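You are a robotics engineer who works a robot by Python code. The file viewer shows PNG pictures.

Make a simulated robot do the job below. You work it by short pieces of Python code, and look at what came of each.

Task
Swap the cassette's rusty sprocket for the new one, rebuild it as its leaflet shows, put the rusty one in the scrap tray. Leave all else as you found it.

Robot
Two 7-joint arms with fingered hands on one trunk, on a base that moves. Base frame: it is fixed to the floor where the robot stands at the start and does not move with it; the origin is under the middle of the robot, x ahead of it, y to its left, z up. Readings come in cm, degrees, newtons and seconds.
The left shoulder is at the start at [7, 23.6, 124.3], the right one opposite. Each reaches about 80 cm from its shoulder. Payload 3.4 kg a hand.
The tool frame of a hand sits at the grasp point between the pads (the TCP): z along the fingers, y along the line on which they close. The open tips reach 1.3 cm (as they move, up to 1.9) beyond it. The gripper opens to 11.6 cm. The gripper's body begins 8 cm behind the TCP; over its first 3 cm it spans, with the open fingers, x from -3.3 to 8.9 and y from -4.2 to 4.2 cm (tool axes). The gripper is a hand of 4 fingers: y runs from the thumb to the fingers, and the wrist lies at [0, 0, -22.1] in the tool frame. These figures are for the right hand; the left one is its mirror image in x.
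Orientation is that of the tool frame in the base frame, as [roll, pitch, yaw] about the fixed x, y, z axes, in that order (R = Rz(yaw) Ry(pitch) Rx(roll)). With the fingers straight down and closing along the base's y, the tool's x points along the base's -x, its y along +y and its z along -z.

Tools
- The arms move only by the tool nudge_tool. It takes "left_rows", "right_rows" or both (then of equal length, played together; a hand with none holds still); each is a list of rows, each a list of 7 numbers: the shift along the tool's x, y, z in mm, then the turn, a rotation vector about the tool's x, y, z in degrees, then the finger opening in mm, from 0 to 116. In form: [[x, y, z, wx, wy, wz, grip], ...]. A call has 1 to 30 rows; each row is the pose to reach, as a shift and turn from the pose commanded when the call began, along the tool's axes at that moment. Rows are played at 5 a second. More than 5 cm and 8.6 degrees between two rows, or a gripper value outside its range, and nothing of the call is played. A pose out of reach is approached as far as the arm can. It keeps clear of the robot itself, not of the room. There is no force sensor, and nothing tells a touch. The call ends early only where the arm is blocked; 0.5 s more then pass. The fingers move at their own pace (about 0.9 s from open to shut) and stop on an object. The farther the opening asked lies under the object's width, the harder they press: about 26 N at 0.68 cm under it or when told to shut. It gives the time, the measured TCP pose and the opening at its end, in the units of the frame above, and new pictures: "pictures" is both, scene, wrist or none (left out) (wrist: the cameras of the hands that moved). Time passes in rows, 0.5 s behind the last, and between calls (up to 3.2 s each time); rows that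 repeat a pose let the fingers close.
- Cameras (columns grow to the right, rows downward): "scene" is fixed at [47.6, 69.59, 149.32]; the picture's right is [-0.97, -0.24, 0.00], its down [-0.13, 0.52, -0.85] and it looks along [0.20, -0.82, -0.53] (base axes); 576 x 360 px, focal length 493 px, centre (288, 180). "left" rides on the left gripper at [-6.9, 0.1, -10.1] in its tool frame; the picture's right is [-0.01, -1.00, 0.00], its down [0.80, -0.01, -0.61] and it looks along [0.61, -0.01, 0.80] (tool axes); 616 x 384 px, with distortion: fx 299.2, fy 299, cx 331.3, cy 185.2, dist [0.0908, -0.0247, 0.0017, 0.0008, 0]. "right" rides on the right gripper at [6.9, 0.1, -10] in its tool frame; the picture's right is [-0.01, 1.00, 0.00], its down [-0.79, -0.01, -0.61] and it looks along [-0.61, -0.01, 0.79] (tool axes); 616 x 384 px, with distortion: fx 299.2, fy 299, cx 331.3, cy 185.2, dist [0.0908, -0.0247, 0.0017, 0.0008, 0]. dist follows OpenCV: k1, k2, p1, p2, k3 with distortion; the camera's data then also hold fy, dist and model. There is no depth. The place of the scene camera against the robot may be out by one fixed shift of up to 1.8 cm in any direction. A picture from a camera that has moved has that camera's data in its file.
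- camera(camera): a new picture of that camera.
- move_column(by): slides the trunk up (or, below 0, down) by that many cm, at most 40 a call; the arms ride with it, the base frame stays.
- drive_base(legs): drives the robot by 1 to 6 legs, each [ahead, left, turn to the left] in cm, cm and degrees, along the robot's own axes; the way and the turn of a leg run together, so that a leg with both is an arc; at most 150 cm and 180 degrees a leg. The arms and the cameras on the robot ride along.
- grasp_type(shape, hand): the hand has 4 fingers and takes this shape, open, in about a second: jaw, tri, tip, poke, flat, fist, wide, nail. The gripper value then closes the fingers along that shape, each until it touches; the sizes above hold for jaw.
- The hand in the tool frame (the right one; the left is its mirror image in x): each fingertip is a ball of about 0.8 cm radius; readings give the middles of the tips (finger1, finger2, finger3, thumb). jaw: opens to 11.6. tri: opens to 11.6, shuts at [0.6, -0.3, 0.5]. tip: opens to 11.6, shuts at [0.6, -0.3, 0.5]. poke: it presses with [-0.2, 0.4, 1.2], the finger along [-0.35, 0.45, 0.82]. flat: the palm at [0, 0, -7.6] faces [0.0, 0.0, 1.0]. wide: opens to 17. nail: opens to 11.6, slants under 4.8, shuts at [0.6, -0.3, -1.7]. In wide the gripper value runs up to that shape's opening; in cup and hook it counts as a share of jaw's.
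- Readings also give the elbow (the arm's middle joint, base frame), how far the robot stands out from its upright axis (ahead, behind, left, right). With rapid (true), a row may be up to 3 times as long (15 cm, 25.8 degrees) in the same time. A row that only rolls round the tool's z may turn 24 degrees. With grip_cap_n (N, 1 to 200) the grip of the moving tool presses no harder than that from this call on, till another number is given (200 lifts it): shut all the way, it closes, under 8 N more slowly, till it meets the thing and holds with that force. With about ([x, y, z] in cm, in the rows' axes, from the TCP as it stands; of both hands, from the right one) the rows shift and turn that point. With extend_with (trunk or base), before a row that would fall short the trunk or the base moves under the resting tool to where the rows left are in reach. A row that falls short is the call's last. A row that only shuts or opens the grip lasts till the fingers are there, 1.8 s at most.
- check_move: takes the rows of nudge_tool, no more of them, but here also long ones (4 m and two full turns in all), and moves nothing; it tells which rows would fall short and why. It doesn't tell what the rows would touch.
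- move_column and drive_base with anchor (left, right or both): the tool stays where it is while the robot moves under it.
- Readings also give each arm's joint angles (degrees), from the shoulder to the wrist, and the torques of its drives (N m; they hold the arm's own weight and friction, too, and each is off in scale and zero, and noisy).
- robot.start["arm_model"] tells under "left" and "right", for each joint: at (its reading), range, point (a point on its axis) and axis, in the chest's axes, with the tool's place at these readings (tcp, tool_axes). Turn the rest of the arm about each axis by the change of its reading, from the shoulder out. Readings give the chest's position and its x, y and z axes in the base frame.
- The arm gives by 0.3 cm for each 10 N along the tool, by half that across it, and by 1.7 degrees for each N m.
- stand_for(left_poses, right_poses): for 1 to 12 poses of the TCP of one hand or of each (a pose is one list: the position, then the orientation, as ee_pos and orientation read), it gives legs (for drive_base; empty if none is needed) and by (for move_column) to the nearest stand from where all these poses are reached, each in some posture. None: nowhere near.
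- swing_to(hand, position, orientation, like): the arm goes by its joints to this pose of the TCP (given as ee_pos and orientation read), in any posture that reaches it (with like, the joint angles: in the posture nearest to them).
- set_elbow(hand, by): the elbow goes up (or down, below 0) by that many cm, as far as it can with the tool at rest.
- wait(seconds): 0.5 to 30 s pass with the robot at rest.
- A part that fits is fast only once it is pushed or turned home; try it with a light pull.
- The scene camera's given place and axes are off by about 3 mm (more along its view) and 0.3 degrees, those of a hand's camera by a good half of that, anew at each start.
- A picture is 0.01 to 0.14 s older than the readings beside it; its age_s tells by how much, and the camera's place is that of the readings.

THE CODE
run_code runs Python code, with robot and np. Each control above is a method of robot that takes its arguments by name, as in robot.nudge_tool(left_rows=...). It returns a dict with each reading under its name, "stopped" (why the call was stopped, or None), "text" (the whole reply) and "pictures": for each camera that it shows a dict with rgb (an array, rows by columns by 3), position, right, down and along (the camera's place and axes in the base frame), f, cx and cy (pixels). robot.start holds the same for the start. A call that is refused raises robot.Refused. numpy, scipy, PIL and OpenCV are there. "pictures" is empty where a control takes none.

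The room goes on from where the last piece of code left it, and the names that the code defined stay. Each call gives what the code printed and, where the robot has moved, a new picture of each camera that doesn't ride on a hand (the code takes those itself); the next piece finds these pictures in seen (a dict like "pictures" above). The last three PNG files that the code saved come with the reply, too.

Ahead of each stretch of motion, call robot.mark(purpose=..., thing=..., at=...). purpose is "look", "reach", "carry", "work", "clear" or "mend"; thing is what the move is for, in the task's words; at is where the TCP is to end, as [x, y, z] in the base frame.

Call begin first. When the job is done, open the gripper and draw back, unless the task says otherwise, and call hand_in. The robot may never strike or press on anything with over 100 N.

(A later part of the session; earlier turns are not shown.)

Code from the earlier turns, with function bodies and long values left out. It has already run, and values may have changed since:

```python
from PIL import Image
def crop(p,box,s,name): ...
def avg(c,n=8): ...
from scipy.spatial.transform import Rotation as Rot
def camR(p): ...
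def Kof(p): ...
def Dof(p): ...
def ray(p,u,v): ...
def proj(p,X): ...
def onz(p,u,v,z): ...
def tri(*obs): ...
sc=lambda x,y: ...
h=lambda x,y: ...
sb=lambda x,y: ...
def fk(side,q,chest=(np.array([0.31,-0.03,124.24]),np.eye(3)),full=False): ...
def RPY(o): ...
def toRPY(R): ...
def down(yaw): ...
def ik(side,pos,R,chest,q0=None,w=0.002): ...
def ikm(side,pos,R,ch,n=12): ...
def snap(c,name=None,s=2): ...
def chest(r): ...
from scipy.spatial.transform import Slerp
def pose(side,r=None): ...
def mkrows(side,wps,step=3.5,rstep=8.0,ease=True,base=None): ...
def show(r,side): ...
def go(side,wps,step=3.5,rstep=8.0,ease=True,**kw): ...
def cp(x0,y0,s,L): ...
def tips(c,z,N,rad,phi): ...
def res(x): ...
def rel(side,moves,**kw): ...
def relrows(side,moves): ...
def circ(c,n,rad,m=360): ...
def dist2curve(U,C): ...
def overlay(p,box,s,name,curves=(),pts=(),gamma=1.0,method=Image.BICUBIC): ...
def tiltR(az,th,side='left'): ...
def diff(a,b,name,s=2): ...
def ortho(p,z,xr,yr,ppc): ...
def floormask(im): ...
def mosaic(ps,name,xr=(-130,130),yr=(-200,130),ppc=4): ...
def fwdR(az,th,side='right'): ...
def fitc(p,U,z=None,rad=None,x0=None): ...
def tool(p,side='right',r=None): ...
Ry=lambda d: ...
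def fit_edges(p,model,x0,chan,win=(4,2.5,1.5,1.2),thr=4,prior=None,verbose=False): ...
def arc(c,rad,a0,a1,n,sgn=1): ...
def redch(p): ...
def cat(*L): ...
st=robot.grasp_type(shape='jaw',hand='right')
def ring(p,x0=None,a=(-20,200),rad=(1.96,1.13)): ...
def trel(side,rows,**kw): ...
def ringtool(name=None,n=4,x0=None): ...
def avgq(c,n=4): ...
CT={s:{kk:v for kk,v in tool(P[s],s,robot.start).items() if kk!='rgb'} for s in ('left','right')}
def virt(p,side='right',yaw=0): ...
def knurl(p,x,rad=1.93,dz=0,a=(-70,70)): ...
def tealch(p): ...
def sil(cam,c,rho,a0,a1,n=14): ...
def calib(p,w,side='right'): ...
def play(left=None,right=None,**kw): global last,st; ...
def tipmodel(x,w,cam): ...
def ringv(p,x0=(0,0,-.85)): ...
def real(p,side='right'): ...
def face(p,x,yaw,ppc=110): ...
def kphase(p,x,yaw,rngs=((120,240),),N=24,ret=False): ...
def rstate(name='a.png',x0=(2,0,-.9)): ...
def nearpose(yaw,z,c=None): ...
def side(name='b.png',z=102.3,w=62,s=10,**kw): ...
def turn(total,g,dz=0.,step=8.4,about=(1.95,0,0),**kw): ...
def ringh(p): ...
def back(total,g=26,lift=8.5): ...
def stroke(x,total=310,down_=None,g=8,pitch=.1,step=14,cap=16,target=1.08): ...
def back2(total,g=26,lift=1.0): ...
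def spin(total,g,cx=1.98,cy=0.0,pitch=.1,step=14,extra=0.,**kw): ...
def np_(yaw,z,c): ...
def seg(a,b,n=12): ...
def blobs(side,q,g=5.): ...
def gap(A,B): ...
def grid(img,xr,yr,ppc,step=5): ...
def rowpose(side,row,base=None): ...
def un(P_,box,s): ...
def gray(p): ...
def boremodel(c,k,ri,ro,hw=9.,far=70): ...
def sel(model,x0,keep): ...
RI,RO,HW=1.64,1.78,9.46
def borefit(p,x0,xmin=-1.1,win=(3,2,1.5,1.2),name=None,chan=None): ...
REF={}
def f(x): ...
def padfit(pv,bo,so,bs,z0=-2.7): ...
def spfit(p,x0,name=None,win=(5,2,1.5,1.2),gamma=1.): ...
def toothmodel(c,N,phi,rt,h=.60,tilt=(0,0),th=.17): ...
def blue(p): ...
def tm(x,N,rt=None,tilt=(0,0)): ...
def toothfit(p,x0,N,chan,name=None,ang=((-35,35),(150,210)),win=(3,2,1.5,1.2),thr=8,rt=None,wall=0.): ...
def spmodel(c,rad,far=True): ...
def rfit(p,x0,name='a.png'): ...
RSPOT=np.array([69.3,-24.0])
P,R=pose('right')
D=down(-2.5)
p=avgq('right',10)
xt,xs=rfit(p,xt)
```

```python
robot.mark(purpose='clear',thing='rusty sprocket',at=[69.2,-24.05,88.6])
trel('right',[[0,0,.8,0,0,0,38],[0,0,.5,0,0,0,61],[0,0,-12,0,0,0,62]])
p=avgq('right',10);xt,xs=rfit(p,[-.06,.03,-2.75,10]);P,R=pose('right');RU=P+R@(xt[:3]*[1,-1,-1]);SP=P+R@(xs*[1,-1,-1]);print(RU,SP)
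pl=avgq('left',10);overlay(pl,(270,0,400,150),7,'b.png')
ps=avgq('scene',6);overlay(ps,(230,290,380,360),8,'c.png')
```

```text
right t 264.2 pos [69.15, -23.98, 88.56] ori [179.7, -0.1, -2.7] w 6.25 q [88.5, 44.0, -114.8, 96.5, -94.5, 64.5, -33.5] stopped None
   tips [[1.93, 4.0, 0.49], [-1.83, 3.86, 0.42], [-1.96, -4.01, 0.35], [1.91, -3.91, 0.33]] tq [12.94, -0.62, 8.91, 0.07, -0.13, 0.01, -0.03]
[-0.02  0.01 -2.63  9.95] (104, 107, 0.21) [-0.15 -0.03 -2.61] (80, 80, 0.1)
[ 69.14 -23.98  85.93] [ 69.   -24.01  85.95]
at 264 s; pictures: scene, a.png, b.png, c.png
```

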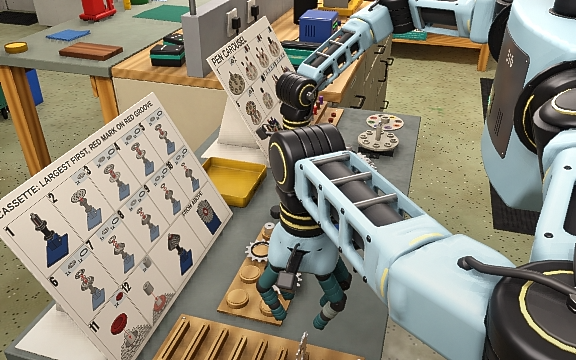

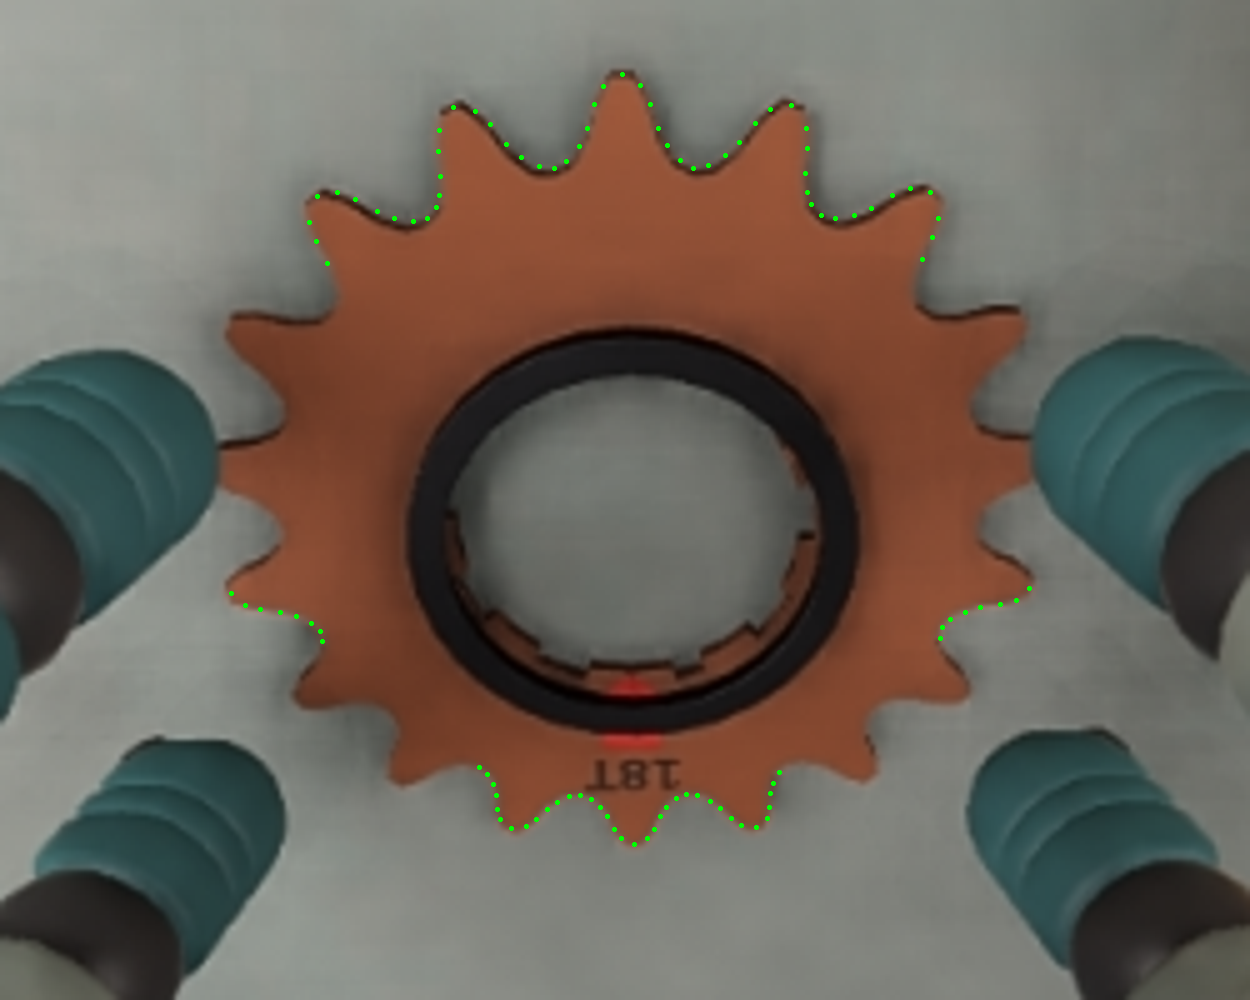

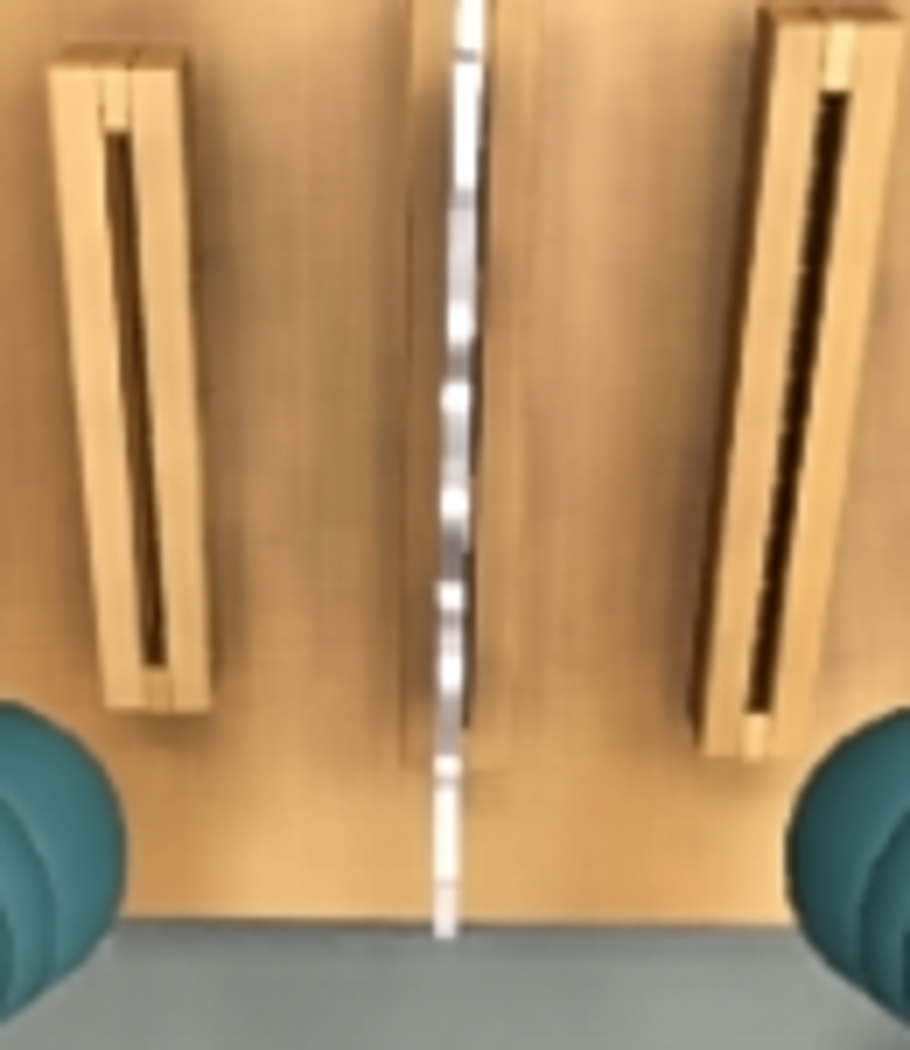

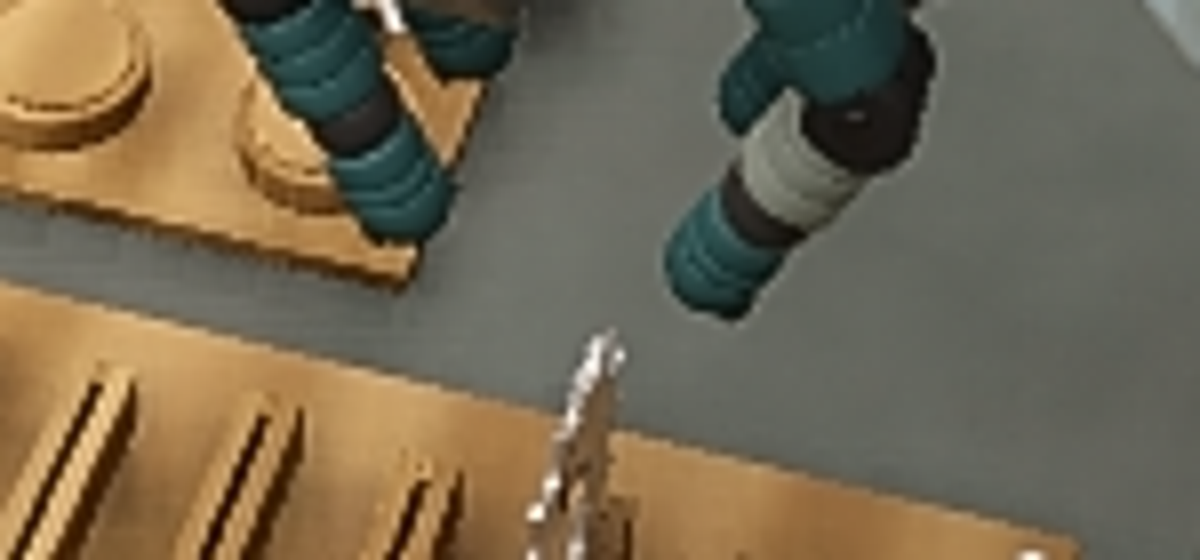

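```python
b=(270,0)
A=un([(115,68),(158,708),(838,22),(757,755),(445,938),(470,2),(452,500)],b,7)
for z in(87.0,87.5,88.0):
    Q=[onz(pl,*a,z) for a in A[:4]];print(z,np.round((Q[0]+Q[1])/2,2),np.round((Q[2]+Q[3])/2,2),round(np.linalg.norm(Q[0]-Q[1]),2),round(np.linalg.norm(Q[2]-Q[3]),2),np.degrees(np.arctan2(*(Q[0]-Q[1])[[1,0]])),np.degrees(np.arctan2(*(Q[2]-Q[3])[[1,0]])))
o,d=ray(pl,*A[4]);print(o,d)
from scipy.optimize import brentq
for zc in(90.05,90.2,90.4):
    f=lambda y:np.linalg.norm(np.cross(np.array([o[0]+d[0]*15,y,zc])-o,d))-3.93
    print(zc,brentq(f,21,28))
print([np.round(onz(pl,*a,z),2) for a,z in zip(A[4:],(92.2,91.5,94.1))])
o2,d2=ray(ps,*un([(607,330)],(230,290),8)[0]);print(o2+d2*(57.1-o2[0])/d2[0],o2+d2*(92.8-o2[2])/d2[2])
for zc in(90.05,90.2,90.4):
    f=lambda y:np.linalg.norm(np.cross(np.array([(o2+d2*(92.8-o2[2])/d2[2])[0],y,zc])-o2,d2)*[1,0,0])/np.linalg.norm(d2[1:])-3.93
    print('scene',zc,brentq(f,21,28))
```

```text
87.0 [53.86 24.82 87.  ] [60.77 24.5  87.  ] 6.25 7.17 87.10358637450571 88.06057294096175
87.5 [53.93 24.94 87.5 ] [60.7  24.63 87.5 ] 6.12 7.02 87.1035863745057 88.06057294096179
88.0 [54.   25.07 88.  ] [60.62 24.77 88.  ] 5.98 6.86 87.10358637450568 88.06057294096176
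[ 57.18  30.9  110.55] [-0.01 -0.46 -0.89]
90.05 24.67778609112436
90.2 24.755741041123702
90.4 24.859679902669054
[array([56.99, 21.37, 92.2 ]), array([57.38, 28.85, 91.5 ]), array([57.16, 26.02, 94.1 ])]
[57.1  20.92 91.89] [56.95 21.69 92.8 ]
scene 90.05 24.51256631660764
scene 90.2 24.639685081829672
scene 90.4 24.80917676879238
at 264 s; pictures: none, as the robot has not moved
```

```python
NEW=np.array([57.12,24.78,90.2]);RL0=down(-92.7);AX=np.array([56.9,-16.2])
def handR(delta):
    z=np.array([np.sin(np.radians(delta)),-np.cos(np.radians(delta)),0]);y=np.array([0,0,1.]);return np.c_[np.cross(y,z),y,z]
GR=3.25  # TCP above the sprocket's middle
for delta in(0,15,30):
    RH=handR(delta);PH=np.r_[AX,106.0]-RH[:,2]*GR
    wl=[(NEW+[0,0,GR],RL0,0),(NEW+[0,0,GR+5],RL0,0),(np.array([58.5,12,103]),Slerp([0,1],Rot.from_matrix([RL0,RH]))(.4).as_matrix(),0),(PH+[0,6,1.5],Slerp([0,1],Rot.from_matrix([RL0,RH]))(.92).as_matrix(),0),(PH,RH,0)]
    rl=mkrows('left',wl,step=3.0,rstep=7.5);q=st['left_joint angles'];print(delta,len(rl))
    for r_ in rl[::4]+[rl[-1]]:
        q,e=ik('left',*rowpose('left',r_),chest(st),q);print('  ',np.round(q),round(e,2),np.round(fk('left',q,chest(st),True)[2][3]))
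    print(robot.check_move(left_rows=rl)['text'][:400])
```

```text
0 23
   [ 68.  79. -77. 132. -99.  87.  51.] 0.0 [ 36.  47. 123.]
   [ 68.  79. -77. 131. -97.  86.  50.] 0.0 [ 37.  47. 123.]
   [ 68.  68. -73. 117. -74.  86.  62.] 0.0 [ 41.  45. 122.]
   [ 63.  62. -71. 111. -57.  76.  74.] 0.0 [ 43.  43. 120.]
   [ 54.  59. -70. 114. -45.  56.  84.] 0.0 [ 43.  42. 117.]
   [ 42.  50. -70. 118. -38.  30.  88.] 0.0 [ 43.  39. 112.]
   [ 38.  42. -71. 115. -38.  23.  86.] 0.0 [ 43.  36. 109.]
every row is in reach
left fingertips at the last pose, as now bent (base frame): [[54.9, -13.3, 108.5], [58.7, -13.3, 108.5], [58.7, -13.3, 103.4], [54.9, -13.3, 103.4]]
15 24
   [ 68.  79. -77. 132. -99.  87.  51.] 0.0 [ 36.  47. 123.]
   [ 68.  79. -77. 131. -97.  86.  50.] 0.0 [ 36.  47. 123.]
   [ 67.  72. -73. 120. -75.  82.  62.] 0.0 [ 40.  45. 122.]
   [ 63.  69. -72. 116. -59.  69.  74.] 0.0 [ 40.  45. 121.]
   [ 54.  68. -72. 123. -48.  45.  84.] 0.0 [ 40.  44. 119.]
   [ 41.  60. -73. 130. -42.  15.  88.] 0.0 [ 40.  43. 114.]
   [ 33.  44. -76. 126. -44.  -1.  86.] 0.0 [ 41.  37. 108.]
every row is in reach
left fingertips at the last pose, as now bent (base frame): [[54.3, -13.9, 108.5], [57.9, -12.9, 108.5], [57.9, -12.9, 103.4], [54.3, -13.9, 103.4]]
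30 25
   [ 68.  79. -77. 132. -99.  87.  51.] 0.0 [ 36.  47. 123.]
   [ 68.  79. -77. 131. -97.  85.  50.] 0.0 [ 36.  47. 123.]
   [ 67.  75. -73. 122. -76.  78.  62.] 0.0 [ 38.  46. 123.]
   [ 62.  75. -73. 121. -61.  62.  74.] 0.0 [ 38.  46. 122.]
   [ 54.  75. -75. 130. -52.  35.  84.] 0.0 [ 37.  46. 121.]
   [ 50.  67. -87. 139. -46.  -2.  88.] 0.0 [ 39.  44. 117.]
   [ 35.  41. -88. 132. -50. -29.  87.] 0.0 [ 42.  36. 107.]
   [ 35.  41. -88. 132. -50. -29.  87.] 0.0 [ 42.  36. 107.]
every row is in reach
left fingertips at the last pose, as now bent (base frame): [[53.8, -14.6, 108.5], [57.1, -12.7, 108.5], [57.1, -12.7, 103.4], [53.8, -14.6, 103.4]]
at 264 s; pictures: scene
```

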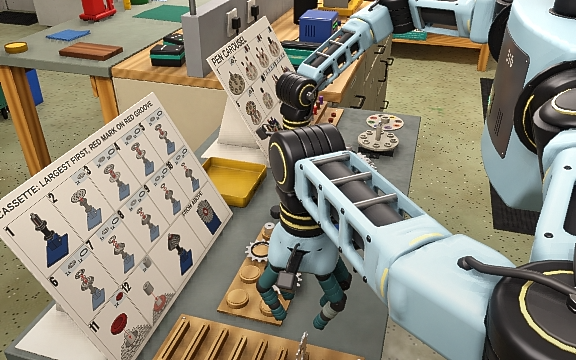

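```python
robot.mark(purpose='reach',thing='new sprocket',at=[*NEW[:2],NEW[2]+GR])
rl=mkrows('left',[(NEW+[0,0,GR+4],RL0,20),(NEW+[0,0,GR],RL0,14,1.0)],step=1.3)
rr=mkrows('right',[((69,-24,97),down(-12),62),((66,-22,107),down(-48),62),((56.9,-16.4,112),down(-90),62)],step=3.5)
play(left=rl,right=rr)
pl=avgq('left',10);overlay(pl,(230,40,440,260),5,'b.png')
p=avgq('right',10);Image.fromarray(p['rgb']).resize((1232,768),Image.BICUBIC).save('a.png');pHubHi=(p,pose('right'))
```

```text
left t 267.7 pos [57.26, 24.84, 93.39] ori [179.9, 0.0, -92.8] w 1.36 q [65.1, 78.7, -84.2, 129.1, -105.8, 78.7, 49.0] stopped None
   tips [[-1.86, 1.44, 0.39], [1.95, 1.52, 0.5], [1.87, -1.54, 0.31], [-1.89, -1.48, 0.52]] tq [6.33, 2.45, 6.49, 1.39, -0.05, -0.09, -0.07]
right t 267.7 pos [56.99, -16.69, 112.03] ori [179.7, 0.3, -90.0] w 6.2 q [118.6, 48.2, -101.6, 127.3, -68.7, 86.6, 76.5] stopped None
   tips [[1.93, 3.92, 0.6], [-1.83, 3.86, 0.42], [-1.9, -3.91, 0.42], [1.91, -3.91, 0.33]] tq [9.5, -1.79, 7.73, -1.49, -0.27, -0.07, 0.08]
at 268 s; pictures: scene, b.png, a.png
```

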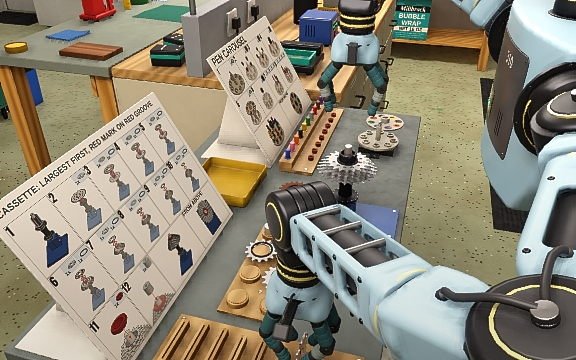

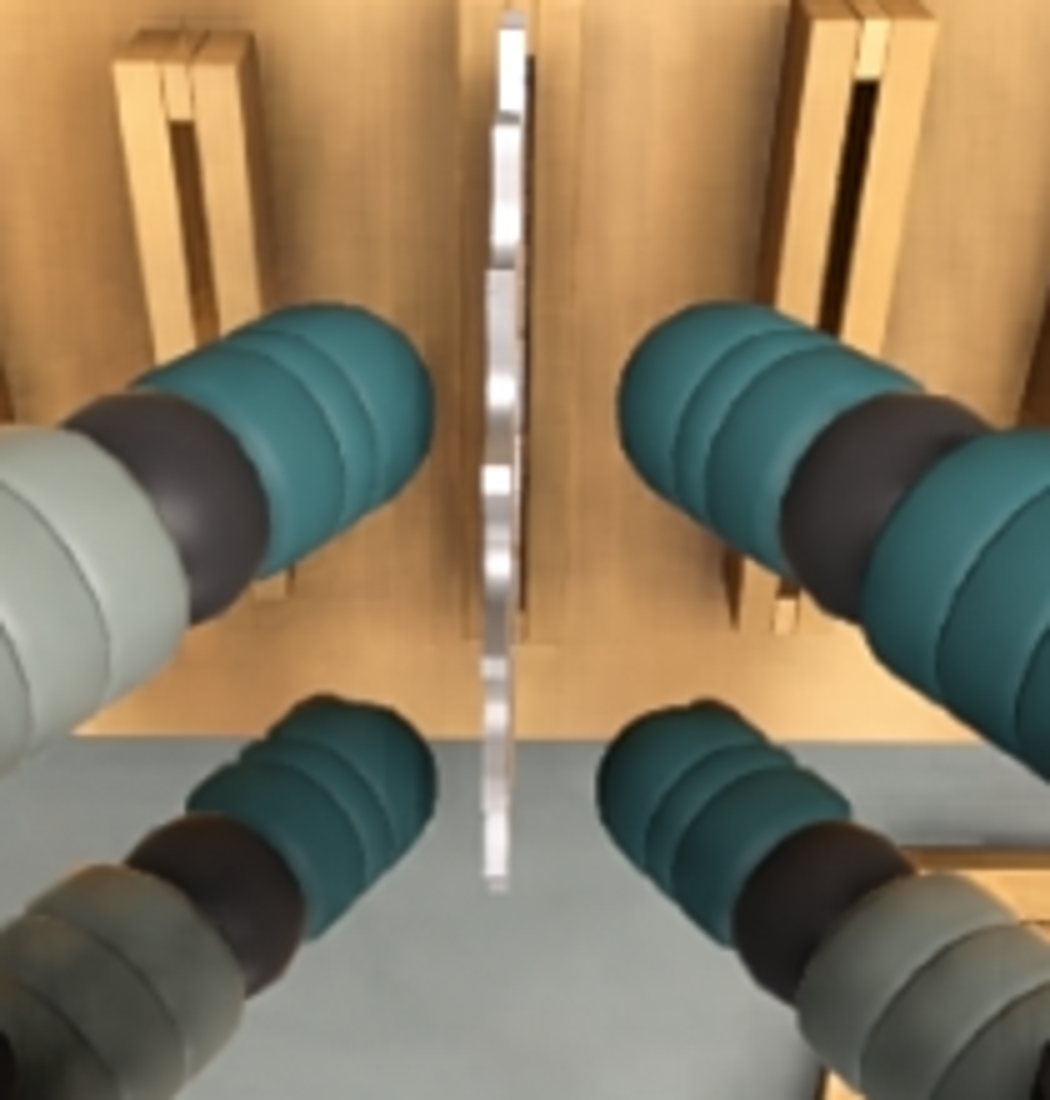

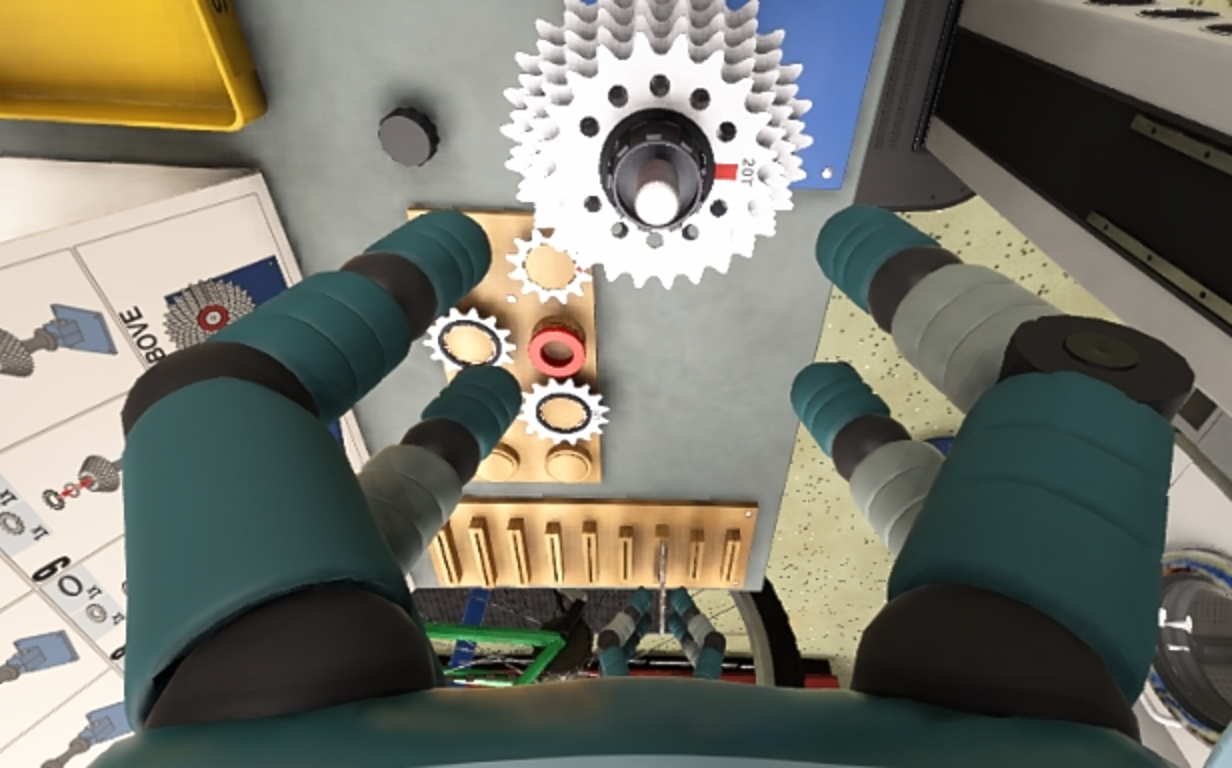

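```python
def lv(p):
    q=dict(CT['left']);q['rgb']=p['rgb'];return q
def tang(q,a,b_,rad=3.93):
    (o,d1),(_,d2)=ray(q,*a),ray(q,*b_);m=(d1+d2)/np.linalg.norm(d1+d2);h_=np.arccos(d1@d2)/2
    return o+m*rad/np.sin(h_)
A=un([(514,10),(495,892)],(230,40),5);print(tang(lv(pl),*A),tang(lv(pl),*A,3.88))
```

```text
[-0.18 -0.01  2.65] [-0.26 -0.01  2.48]
at 268 s; pictures: none, as the robot has not moved
```

```python
trel('left',[[-2,1.8,-3,0,0,0,12],[-2,1.8,-3,0,0,0,0],[-2,1.8,-3,0,0,0,0]],grip_cap_n=12)
pl=avgq('left',10);overlay(pl,(230,30,440,260),4.8,'b.png')
```

```text
left t 269.1 pos [57.04, 25.15, 93.68] ori [179.9, 0.0, -92.8] w 0.0 q [65.2, 79.5, -84.0, 129.6, -105.4, 78.8, 48.7] stopped None
   tips [[-1.93, 0.68, 0.53], [1.94, 0.67, 0.47], [1.87, -0.61, 0.39], [-1.93, -0.43, 0.43]] tq [6.06, 2.46, 6.57, 1.27, -0.04, -0.08, -0.06]
at 269 s; pictures: scene, b.png
```

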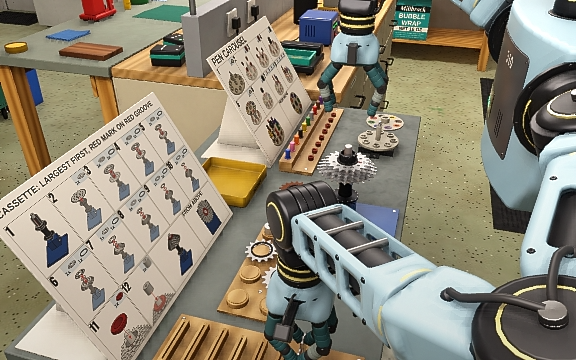

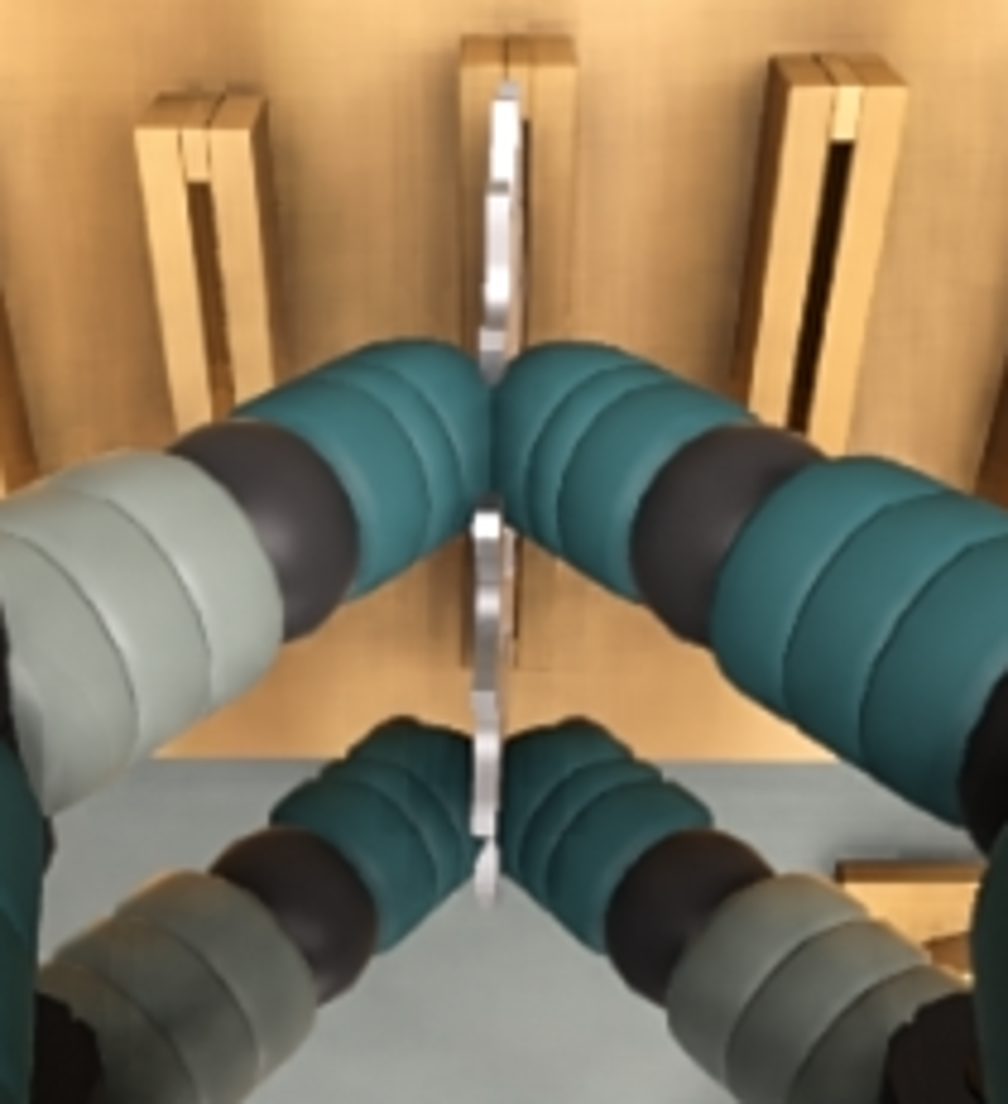

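```python
robot.mark(purpose='carry',thing='new sprocket',at=[57.05,25.1,98.2])
trel('left',[[0,0,-z_,0,0,0,0] for z_ in (4,11,20,32,45)])
pl=avgq('left',10);overlay(pl,(230,30,440,260),4.8,'b.png')
p=avgq('right',10);overlay(p,(280,250,380,345),10,'a.png')
```

```text
left t 270.7 pos [57.04, 25.06, 98.41] ori [-180.0, 0.0, -92.8] w 0.0 q [69.2, 81.5, -79.2, 132.3, -98.9, 84.9, 48.2] stopped None
   tips [[-1.93, 0.68, 0.53], [1.94, 0.67, 0.47], [1.87, -0.61, 0.39], [-1.93, -0.43, 0.43]] tq [6.71, 1.62, 6.83, 0.44, 0.02, -0.02, -0.11]
at 271 s; pictures: scene, b.png, a.png
```

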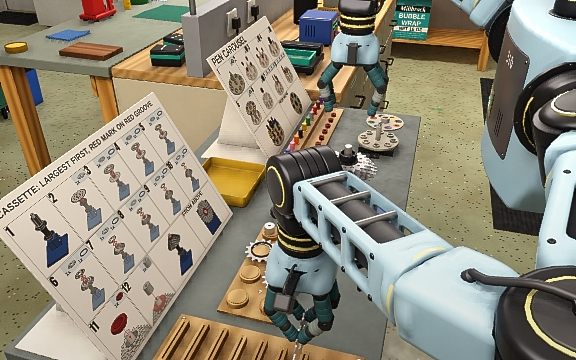

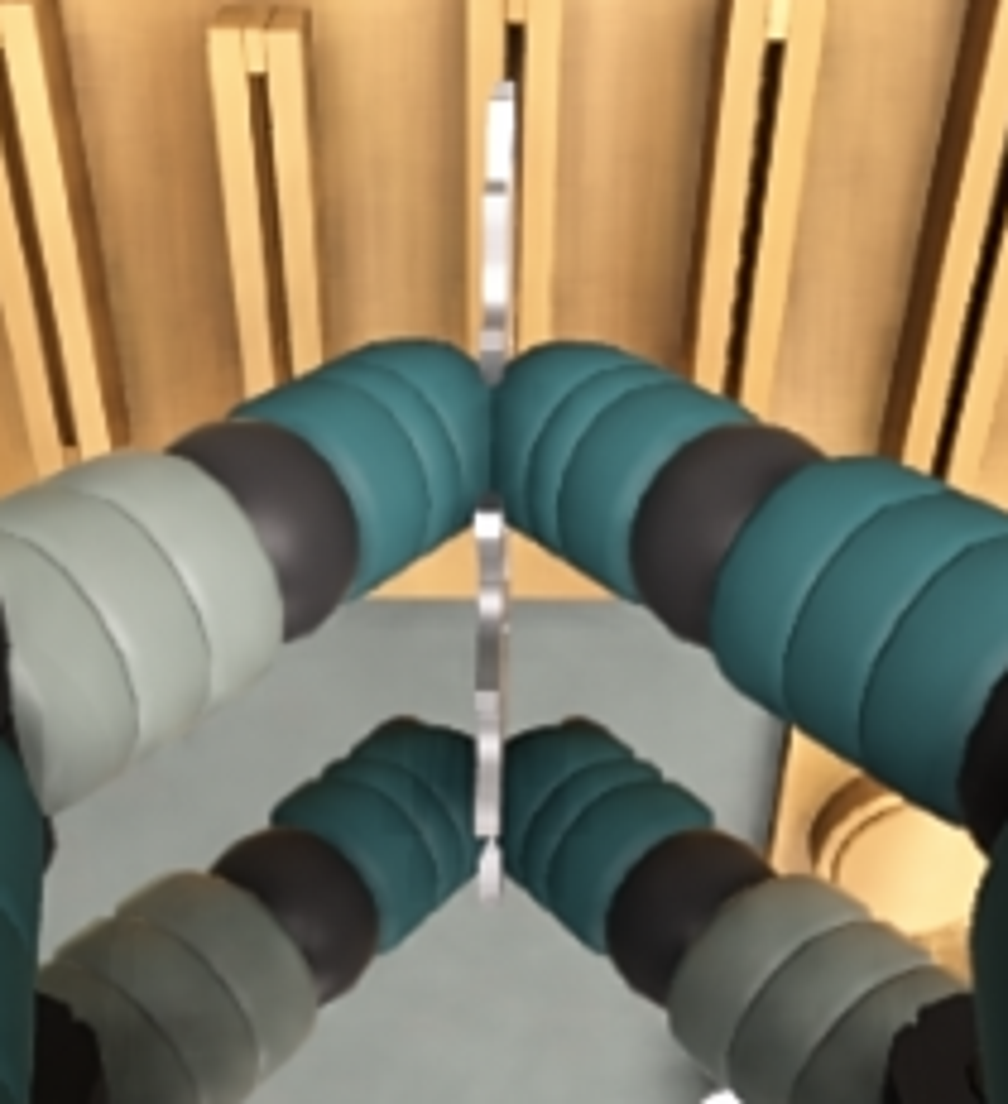

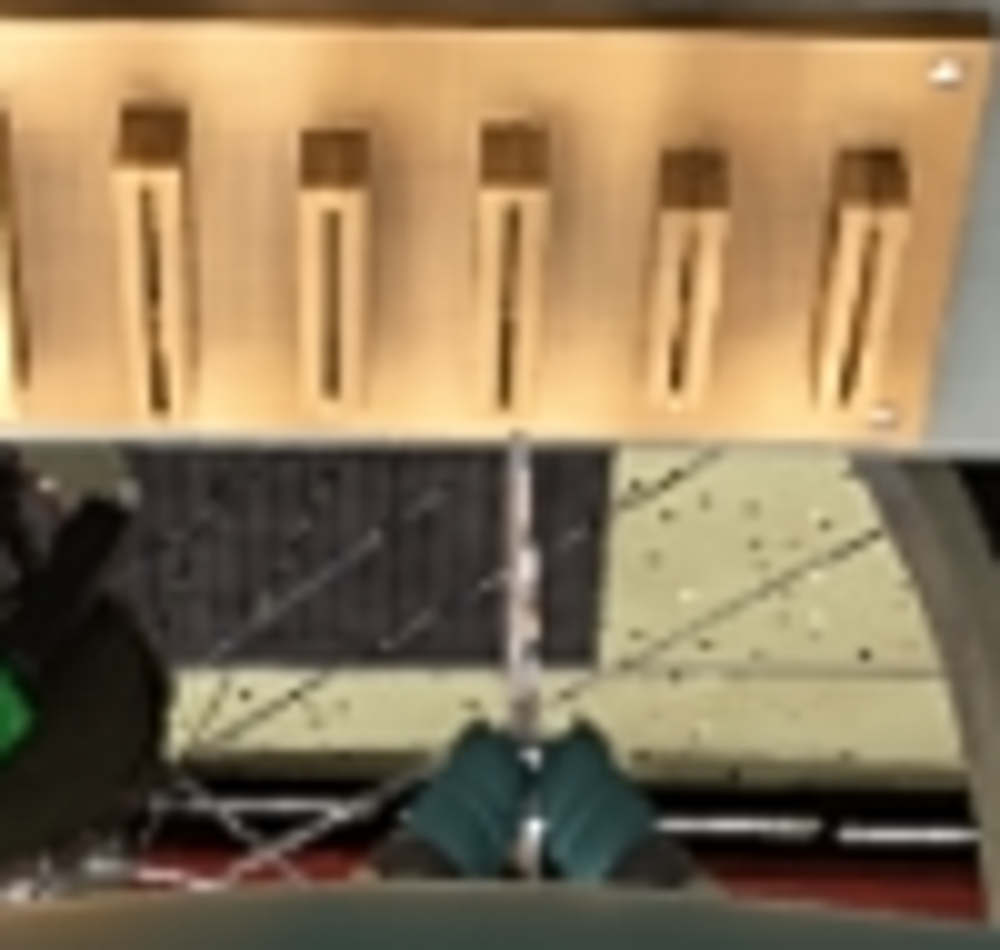

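```python
GR=2.95;RH=handR(0);PH=np.r_[AX,106.0]-RH[:,2]*GR
robot.mark(purpose='carry',thing='new sprocket',at=list(PH))
PL,RL=pose('left');S_=Slerp([0,1],Rot.from_matrix([RL,RH]))
wl=[(np.array([57.8,20,101]),S_(.2).as_matrix(),0),(np.array([58,8,105]),S_(.62).as_matrix(),0),(PH+[0,9,0.3],RH,0)]
rl=mkrows('left',wl,step=3.0,rstep=7.0);print(len(rl),robot.check_move(left_rows=rl)['text'][:200])
play(left=rl)
pl=avgq('left',10);Image.fromarray(pl['rgb']).rotate(-90,expand=True).resize((768,1232),Image.BICUBIC).save('b.png')
p=avgq('right',10);Image.fromarray(p['rgb']).resize((1232,768),Image.BICUBIC).save('a.png')
```

```text
19 every row is in reach
left fingertips at the last pose, as now bent (base frame): [[54.9, -4.7, 106.9], [58.7, -4.6, 106.9], [58.7, -4.6, 105.6], [54.9, -4.6, 105.7]]
left t 275.1 pos [56.84, -4.34, 106.1] ori [90.2, 0.4, -0.2] w 0.0 q [38.5, 59.5, -71.7, 120.2, -17.9, 31.9, 70.0] stopped None
   tips [[-1.93, 0.68, 0.53], [1.94, 0.67, 0.47], [1.87, -0.61, 0.39], [-1.93, -0.43, 0.43]] tq [6.87, 2.3, 6.52, 3.36, 0.49, 0.28, -0.03]
at 275 s; pictures: scene, b.png, a.png
```

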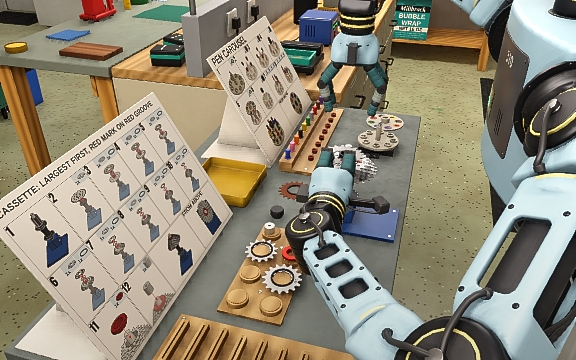

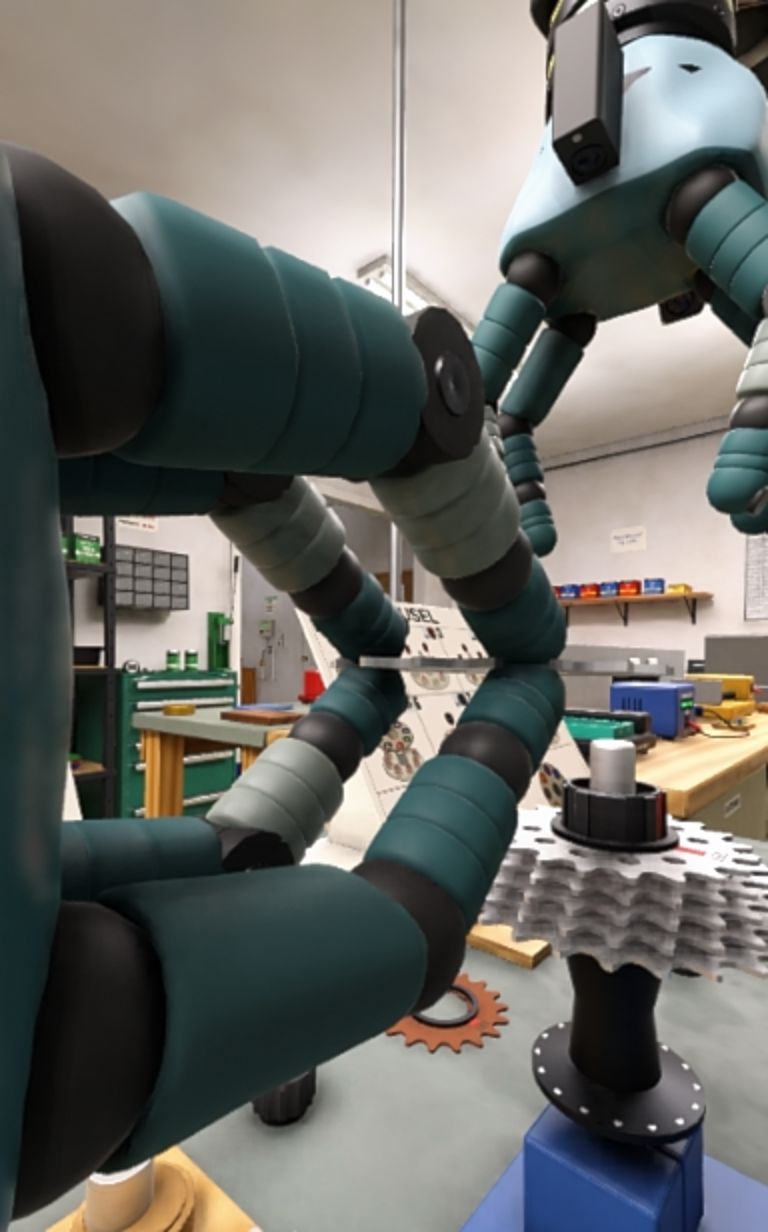

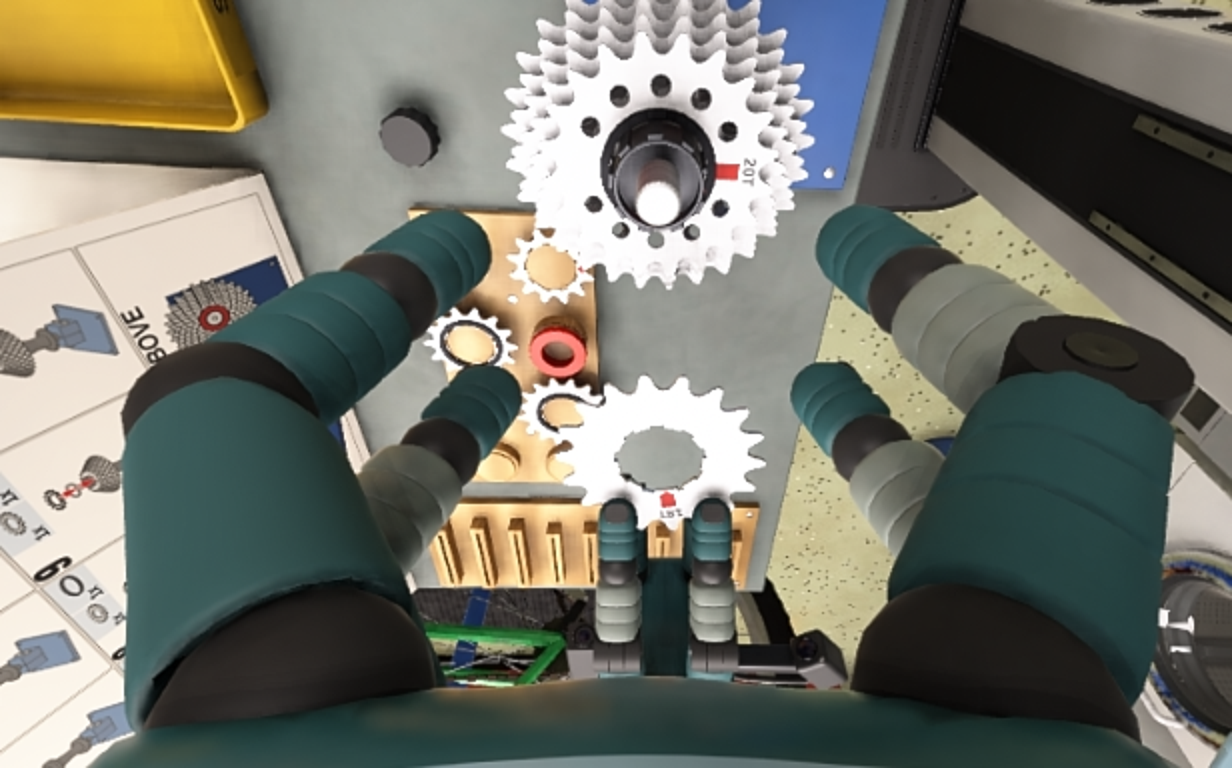

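```python
PL,RL=pose('left')
rl=mkrows('left',[(PH+[0,2,0],RH,0),(PH,RH,0,1.3)],step=2.2)
rr=mkrows('right',[((AX[0],AX[1]-.2,108.8),down(-90),62)],step=.7)
print(len(rl),len(rr),robot.check_move(left_rows=rl,right_rows=(rr+[rr[-1]]*9)[:len(rl)])['text'][:300])
play(left=rl,right=rr)
def lside(name='b.png',box=(215,20,450,240),s=5):
    pl=avgq('left',8);overlay(pl,box,s,name);Image.open(name).rotate(-90,expand=True).save(name);return pl
pl=lside()
p=avgq('right',10);overlay(p,(200,30,460,240),4.8,'a.png',gamma=2.5)
```

```text
6 6 every row is in reach
left fingertips at the last pose, as now bent (base frame): [[55.0, -13.6, 106.8], [58.8, -13.5, 106.8], [58.8, -13.5, 105.5], [55.0, -13.5, 105.6]]
right fingertips at the last pose, as now bent (base frame): [[52.9, -18.1, 108.2], [52.9, -14.3, 108.3], [60.7, -14.3, 108.3], [
left t 277.2 pos [56.92, -13.25, 106.23] ori [89.9, -0.2, -0.2] w 0.0 q [44.9, 43.0, -79.3, 115.6, -23.6, 19.7, 74.4] stopped None
   tips [[-1.93, 0.68, 0.53], [1.94, 0.67, 0.47], [1.87, -0.61, 0.39], [-1.93, -0.43, 0.43]] tq [7.78, -0.1, 6.78, 3.38, 0.38, 0.22, -0.08]
right t 277.2 pos [56.84, -16.38, 108.72] ori [179.8, 0.3, -90.0] w 6.2 q [115.1, 47.6, -104.3, 129.0, -74.0, 83.0, 78.3] stopped None
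   tips [[1.93, 3.92, 0.6], [-1.83, 3.86, 0.42], [-1.9, -3.91, 0.42], [1.91, -3.91, 0.33]] tq [9.33, -1.61, 8.13, -1.14, -0.27, -0.09, 0.12]
at 277 s; pictures: scene, b.png, a.png
```

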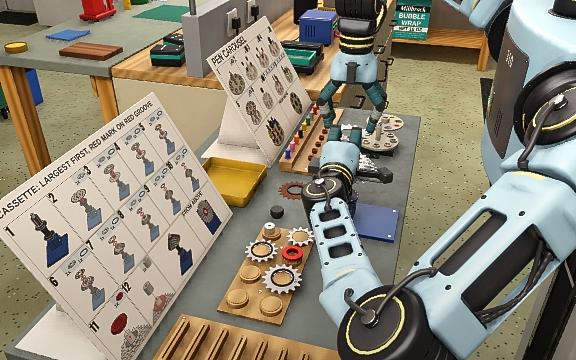

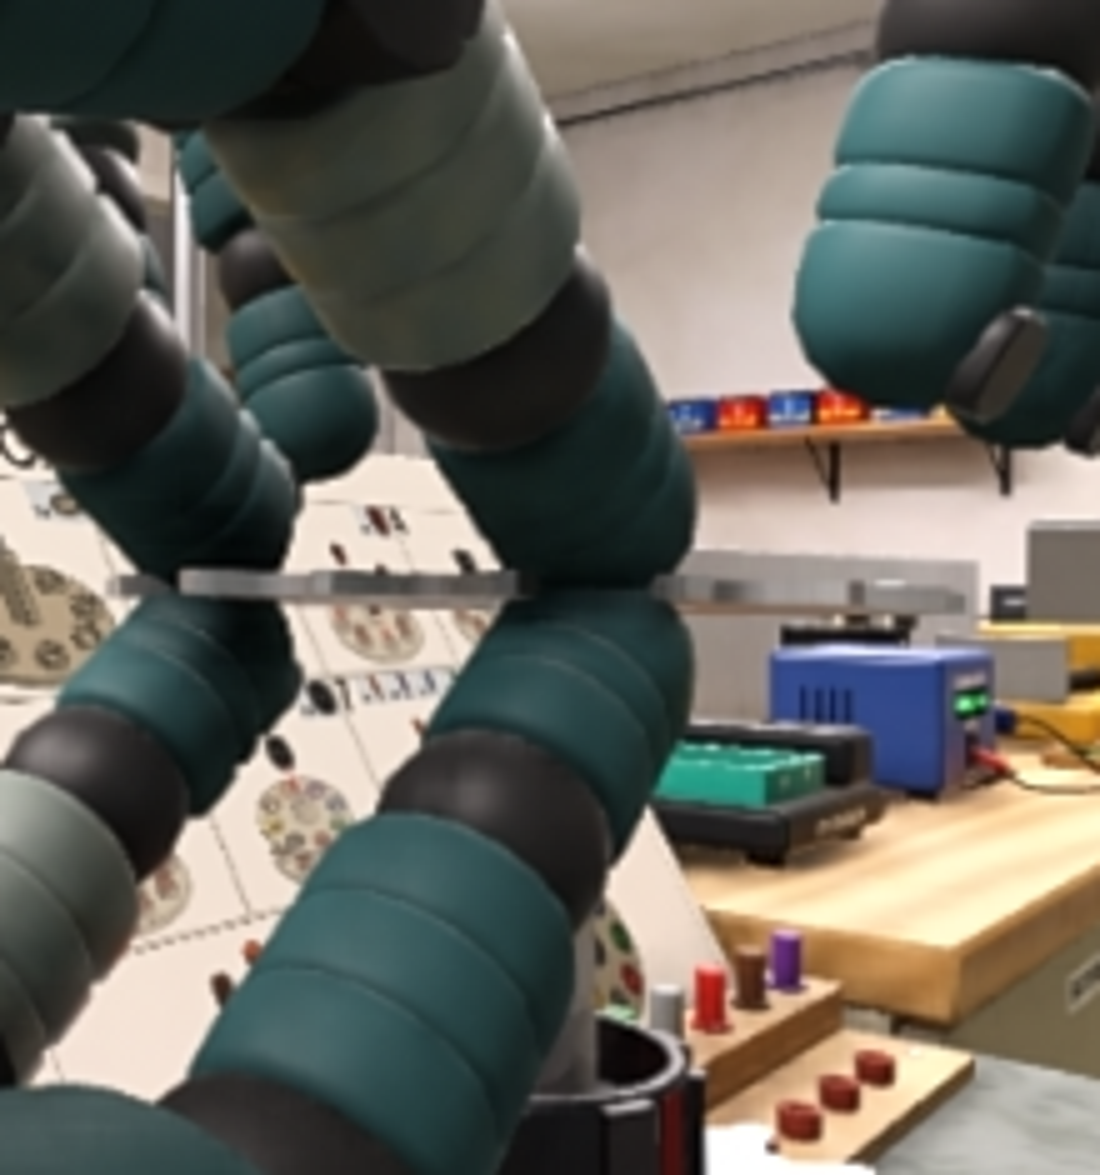

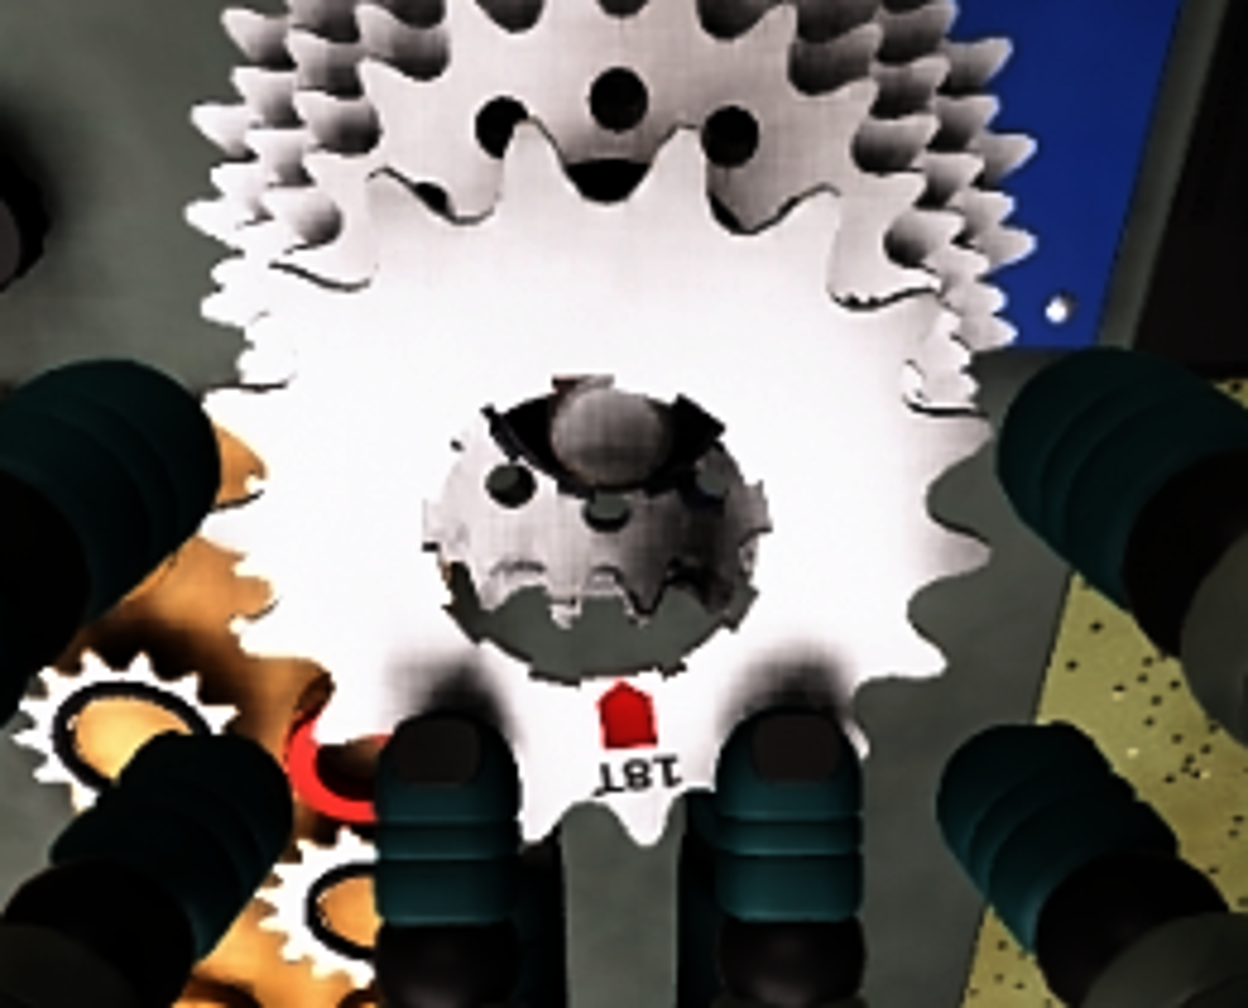

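```python
def newmodel(x,tsel,bsel):
    Pb,Nb=boremodel(np.array(x[:3]),x[3],RI,RO,HW)
    Pt,Nt,F_=tm([*x[:3],x[3]+10],18)
    return np.r_[Pb[bsel],Pt[tsel]],np.r_[Nb[bsel],Nt[tsel]]
def inang(P_,c,ang):
    a=np.degrees(np.arctan2(P_[:,1]-c[1],P_[:,0]-c[0]));m=np.zeros(len(a),bool)
    for a0,a1 in ang:m|=((a-a0)%360)<(a1-a0)
    return m
def newfit(p,x0,tang_,bang=((0,360),),name='a.png',win=(4,3,2,1.2),gamma=2.,thr=8):
    pv=virt(p);ts=inang(tm([*x0[:3],x0[3]+10],18)[0],x0,tang_);bs=inang(boremodel(np.array(x0[:3]),x0[3],RI,RO,HW)[0],x0,bang)
    mod=lambda x:newmodel(x,ts,bs)
    x,q_=fit_edges(pv,mod,x0,blue(p),win=win,thr=thr)
    if name:
        u,v=proj(pv,x[:3])[0].astype(int);overlay(pv,(u-125,v-105,u+125,v+95),5,name,pts=[mod(x)[0]],gamma=gamma)
    return x,q_
pv=virt(p);c0=onz(pv,*un([(595,522)],(200,30),4.8)[0],-2.65);print(c0)
xn,q_=newfit(p,[*c0,187],((-135,-72),(-45,45),(78,130),(165,200)));print(xn,q_)
print(borefit(p,xn,xmin=-2))
# tilt seen edge-on by the left camera
A=un([(110,588),(965,600)],(0,0),1)
im=Image.open('b.png');W=im.size[0]
def unrot(u,v,box=(215,20,450,240),s=5): # point in the turned picture -> source pixel
    return (v/s+box[0]-.5,((box[3]-box[1])*s-u)/s+box[1]-.5)
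pl_=real(pl,'left')
for a in [(115,586),(200,582),(500,586),(700,588),(955,600)]:
    o,d=ray(pl_,*unrot(*a));print(a,np.round(o,2),np.round(d,4))
```

```text
[ 0.1   0.19 -2.65]
[ -0.21   0.19  -2.75 187.37] (237, 260, 0.3)
(array([ -0.22,   0.19,  -2.77, 186.64]), (110, 118, 0.2))
(115, 586) [ 50.13  -3.11 106.13] [ 0.68 -0.73 -0.  ]
(200, 582) [ 50.13  -3.11 106.13] [ 0.64 -0.77 -0.  ]
(500, 586) [ 50.13  -3.11 106.13] [ 0.48 -0.88 -0.  ]
(700, 588) [ 50.13  -3.11 106.13] [ 0.36 -0.93 -0.  ]
(955, 600) [ 50.13  -3.11 106.13] [ 0.22 -0.97 -0.01]
at 277 s; pictures: a.png
```

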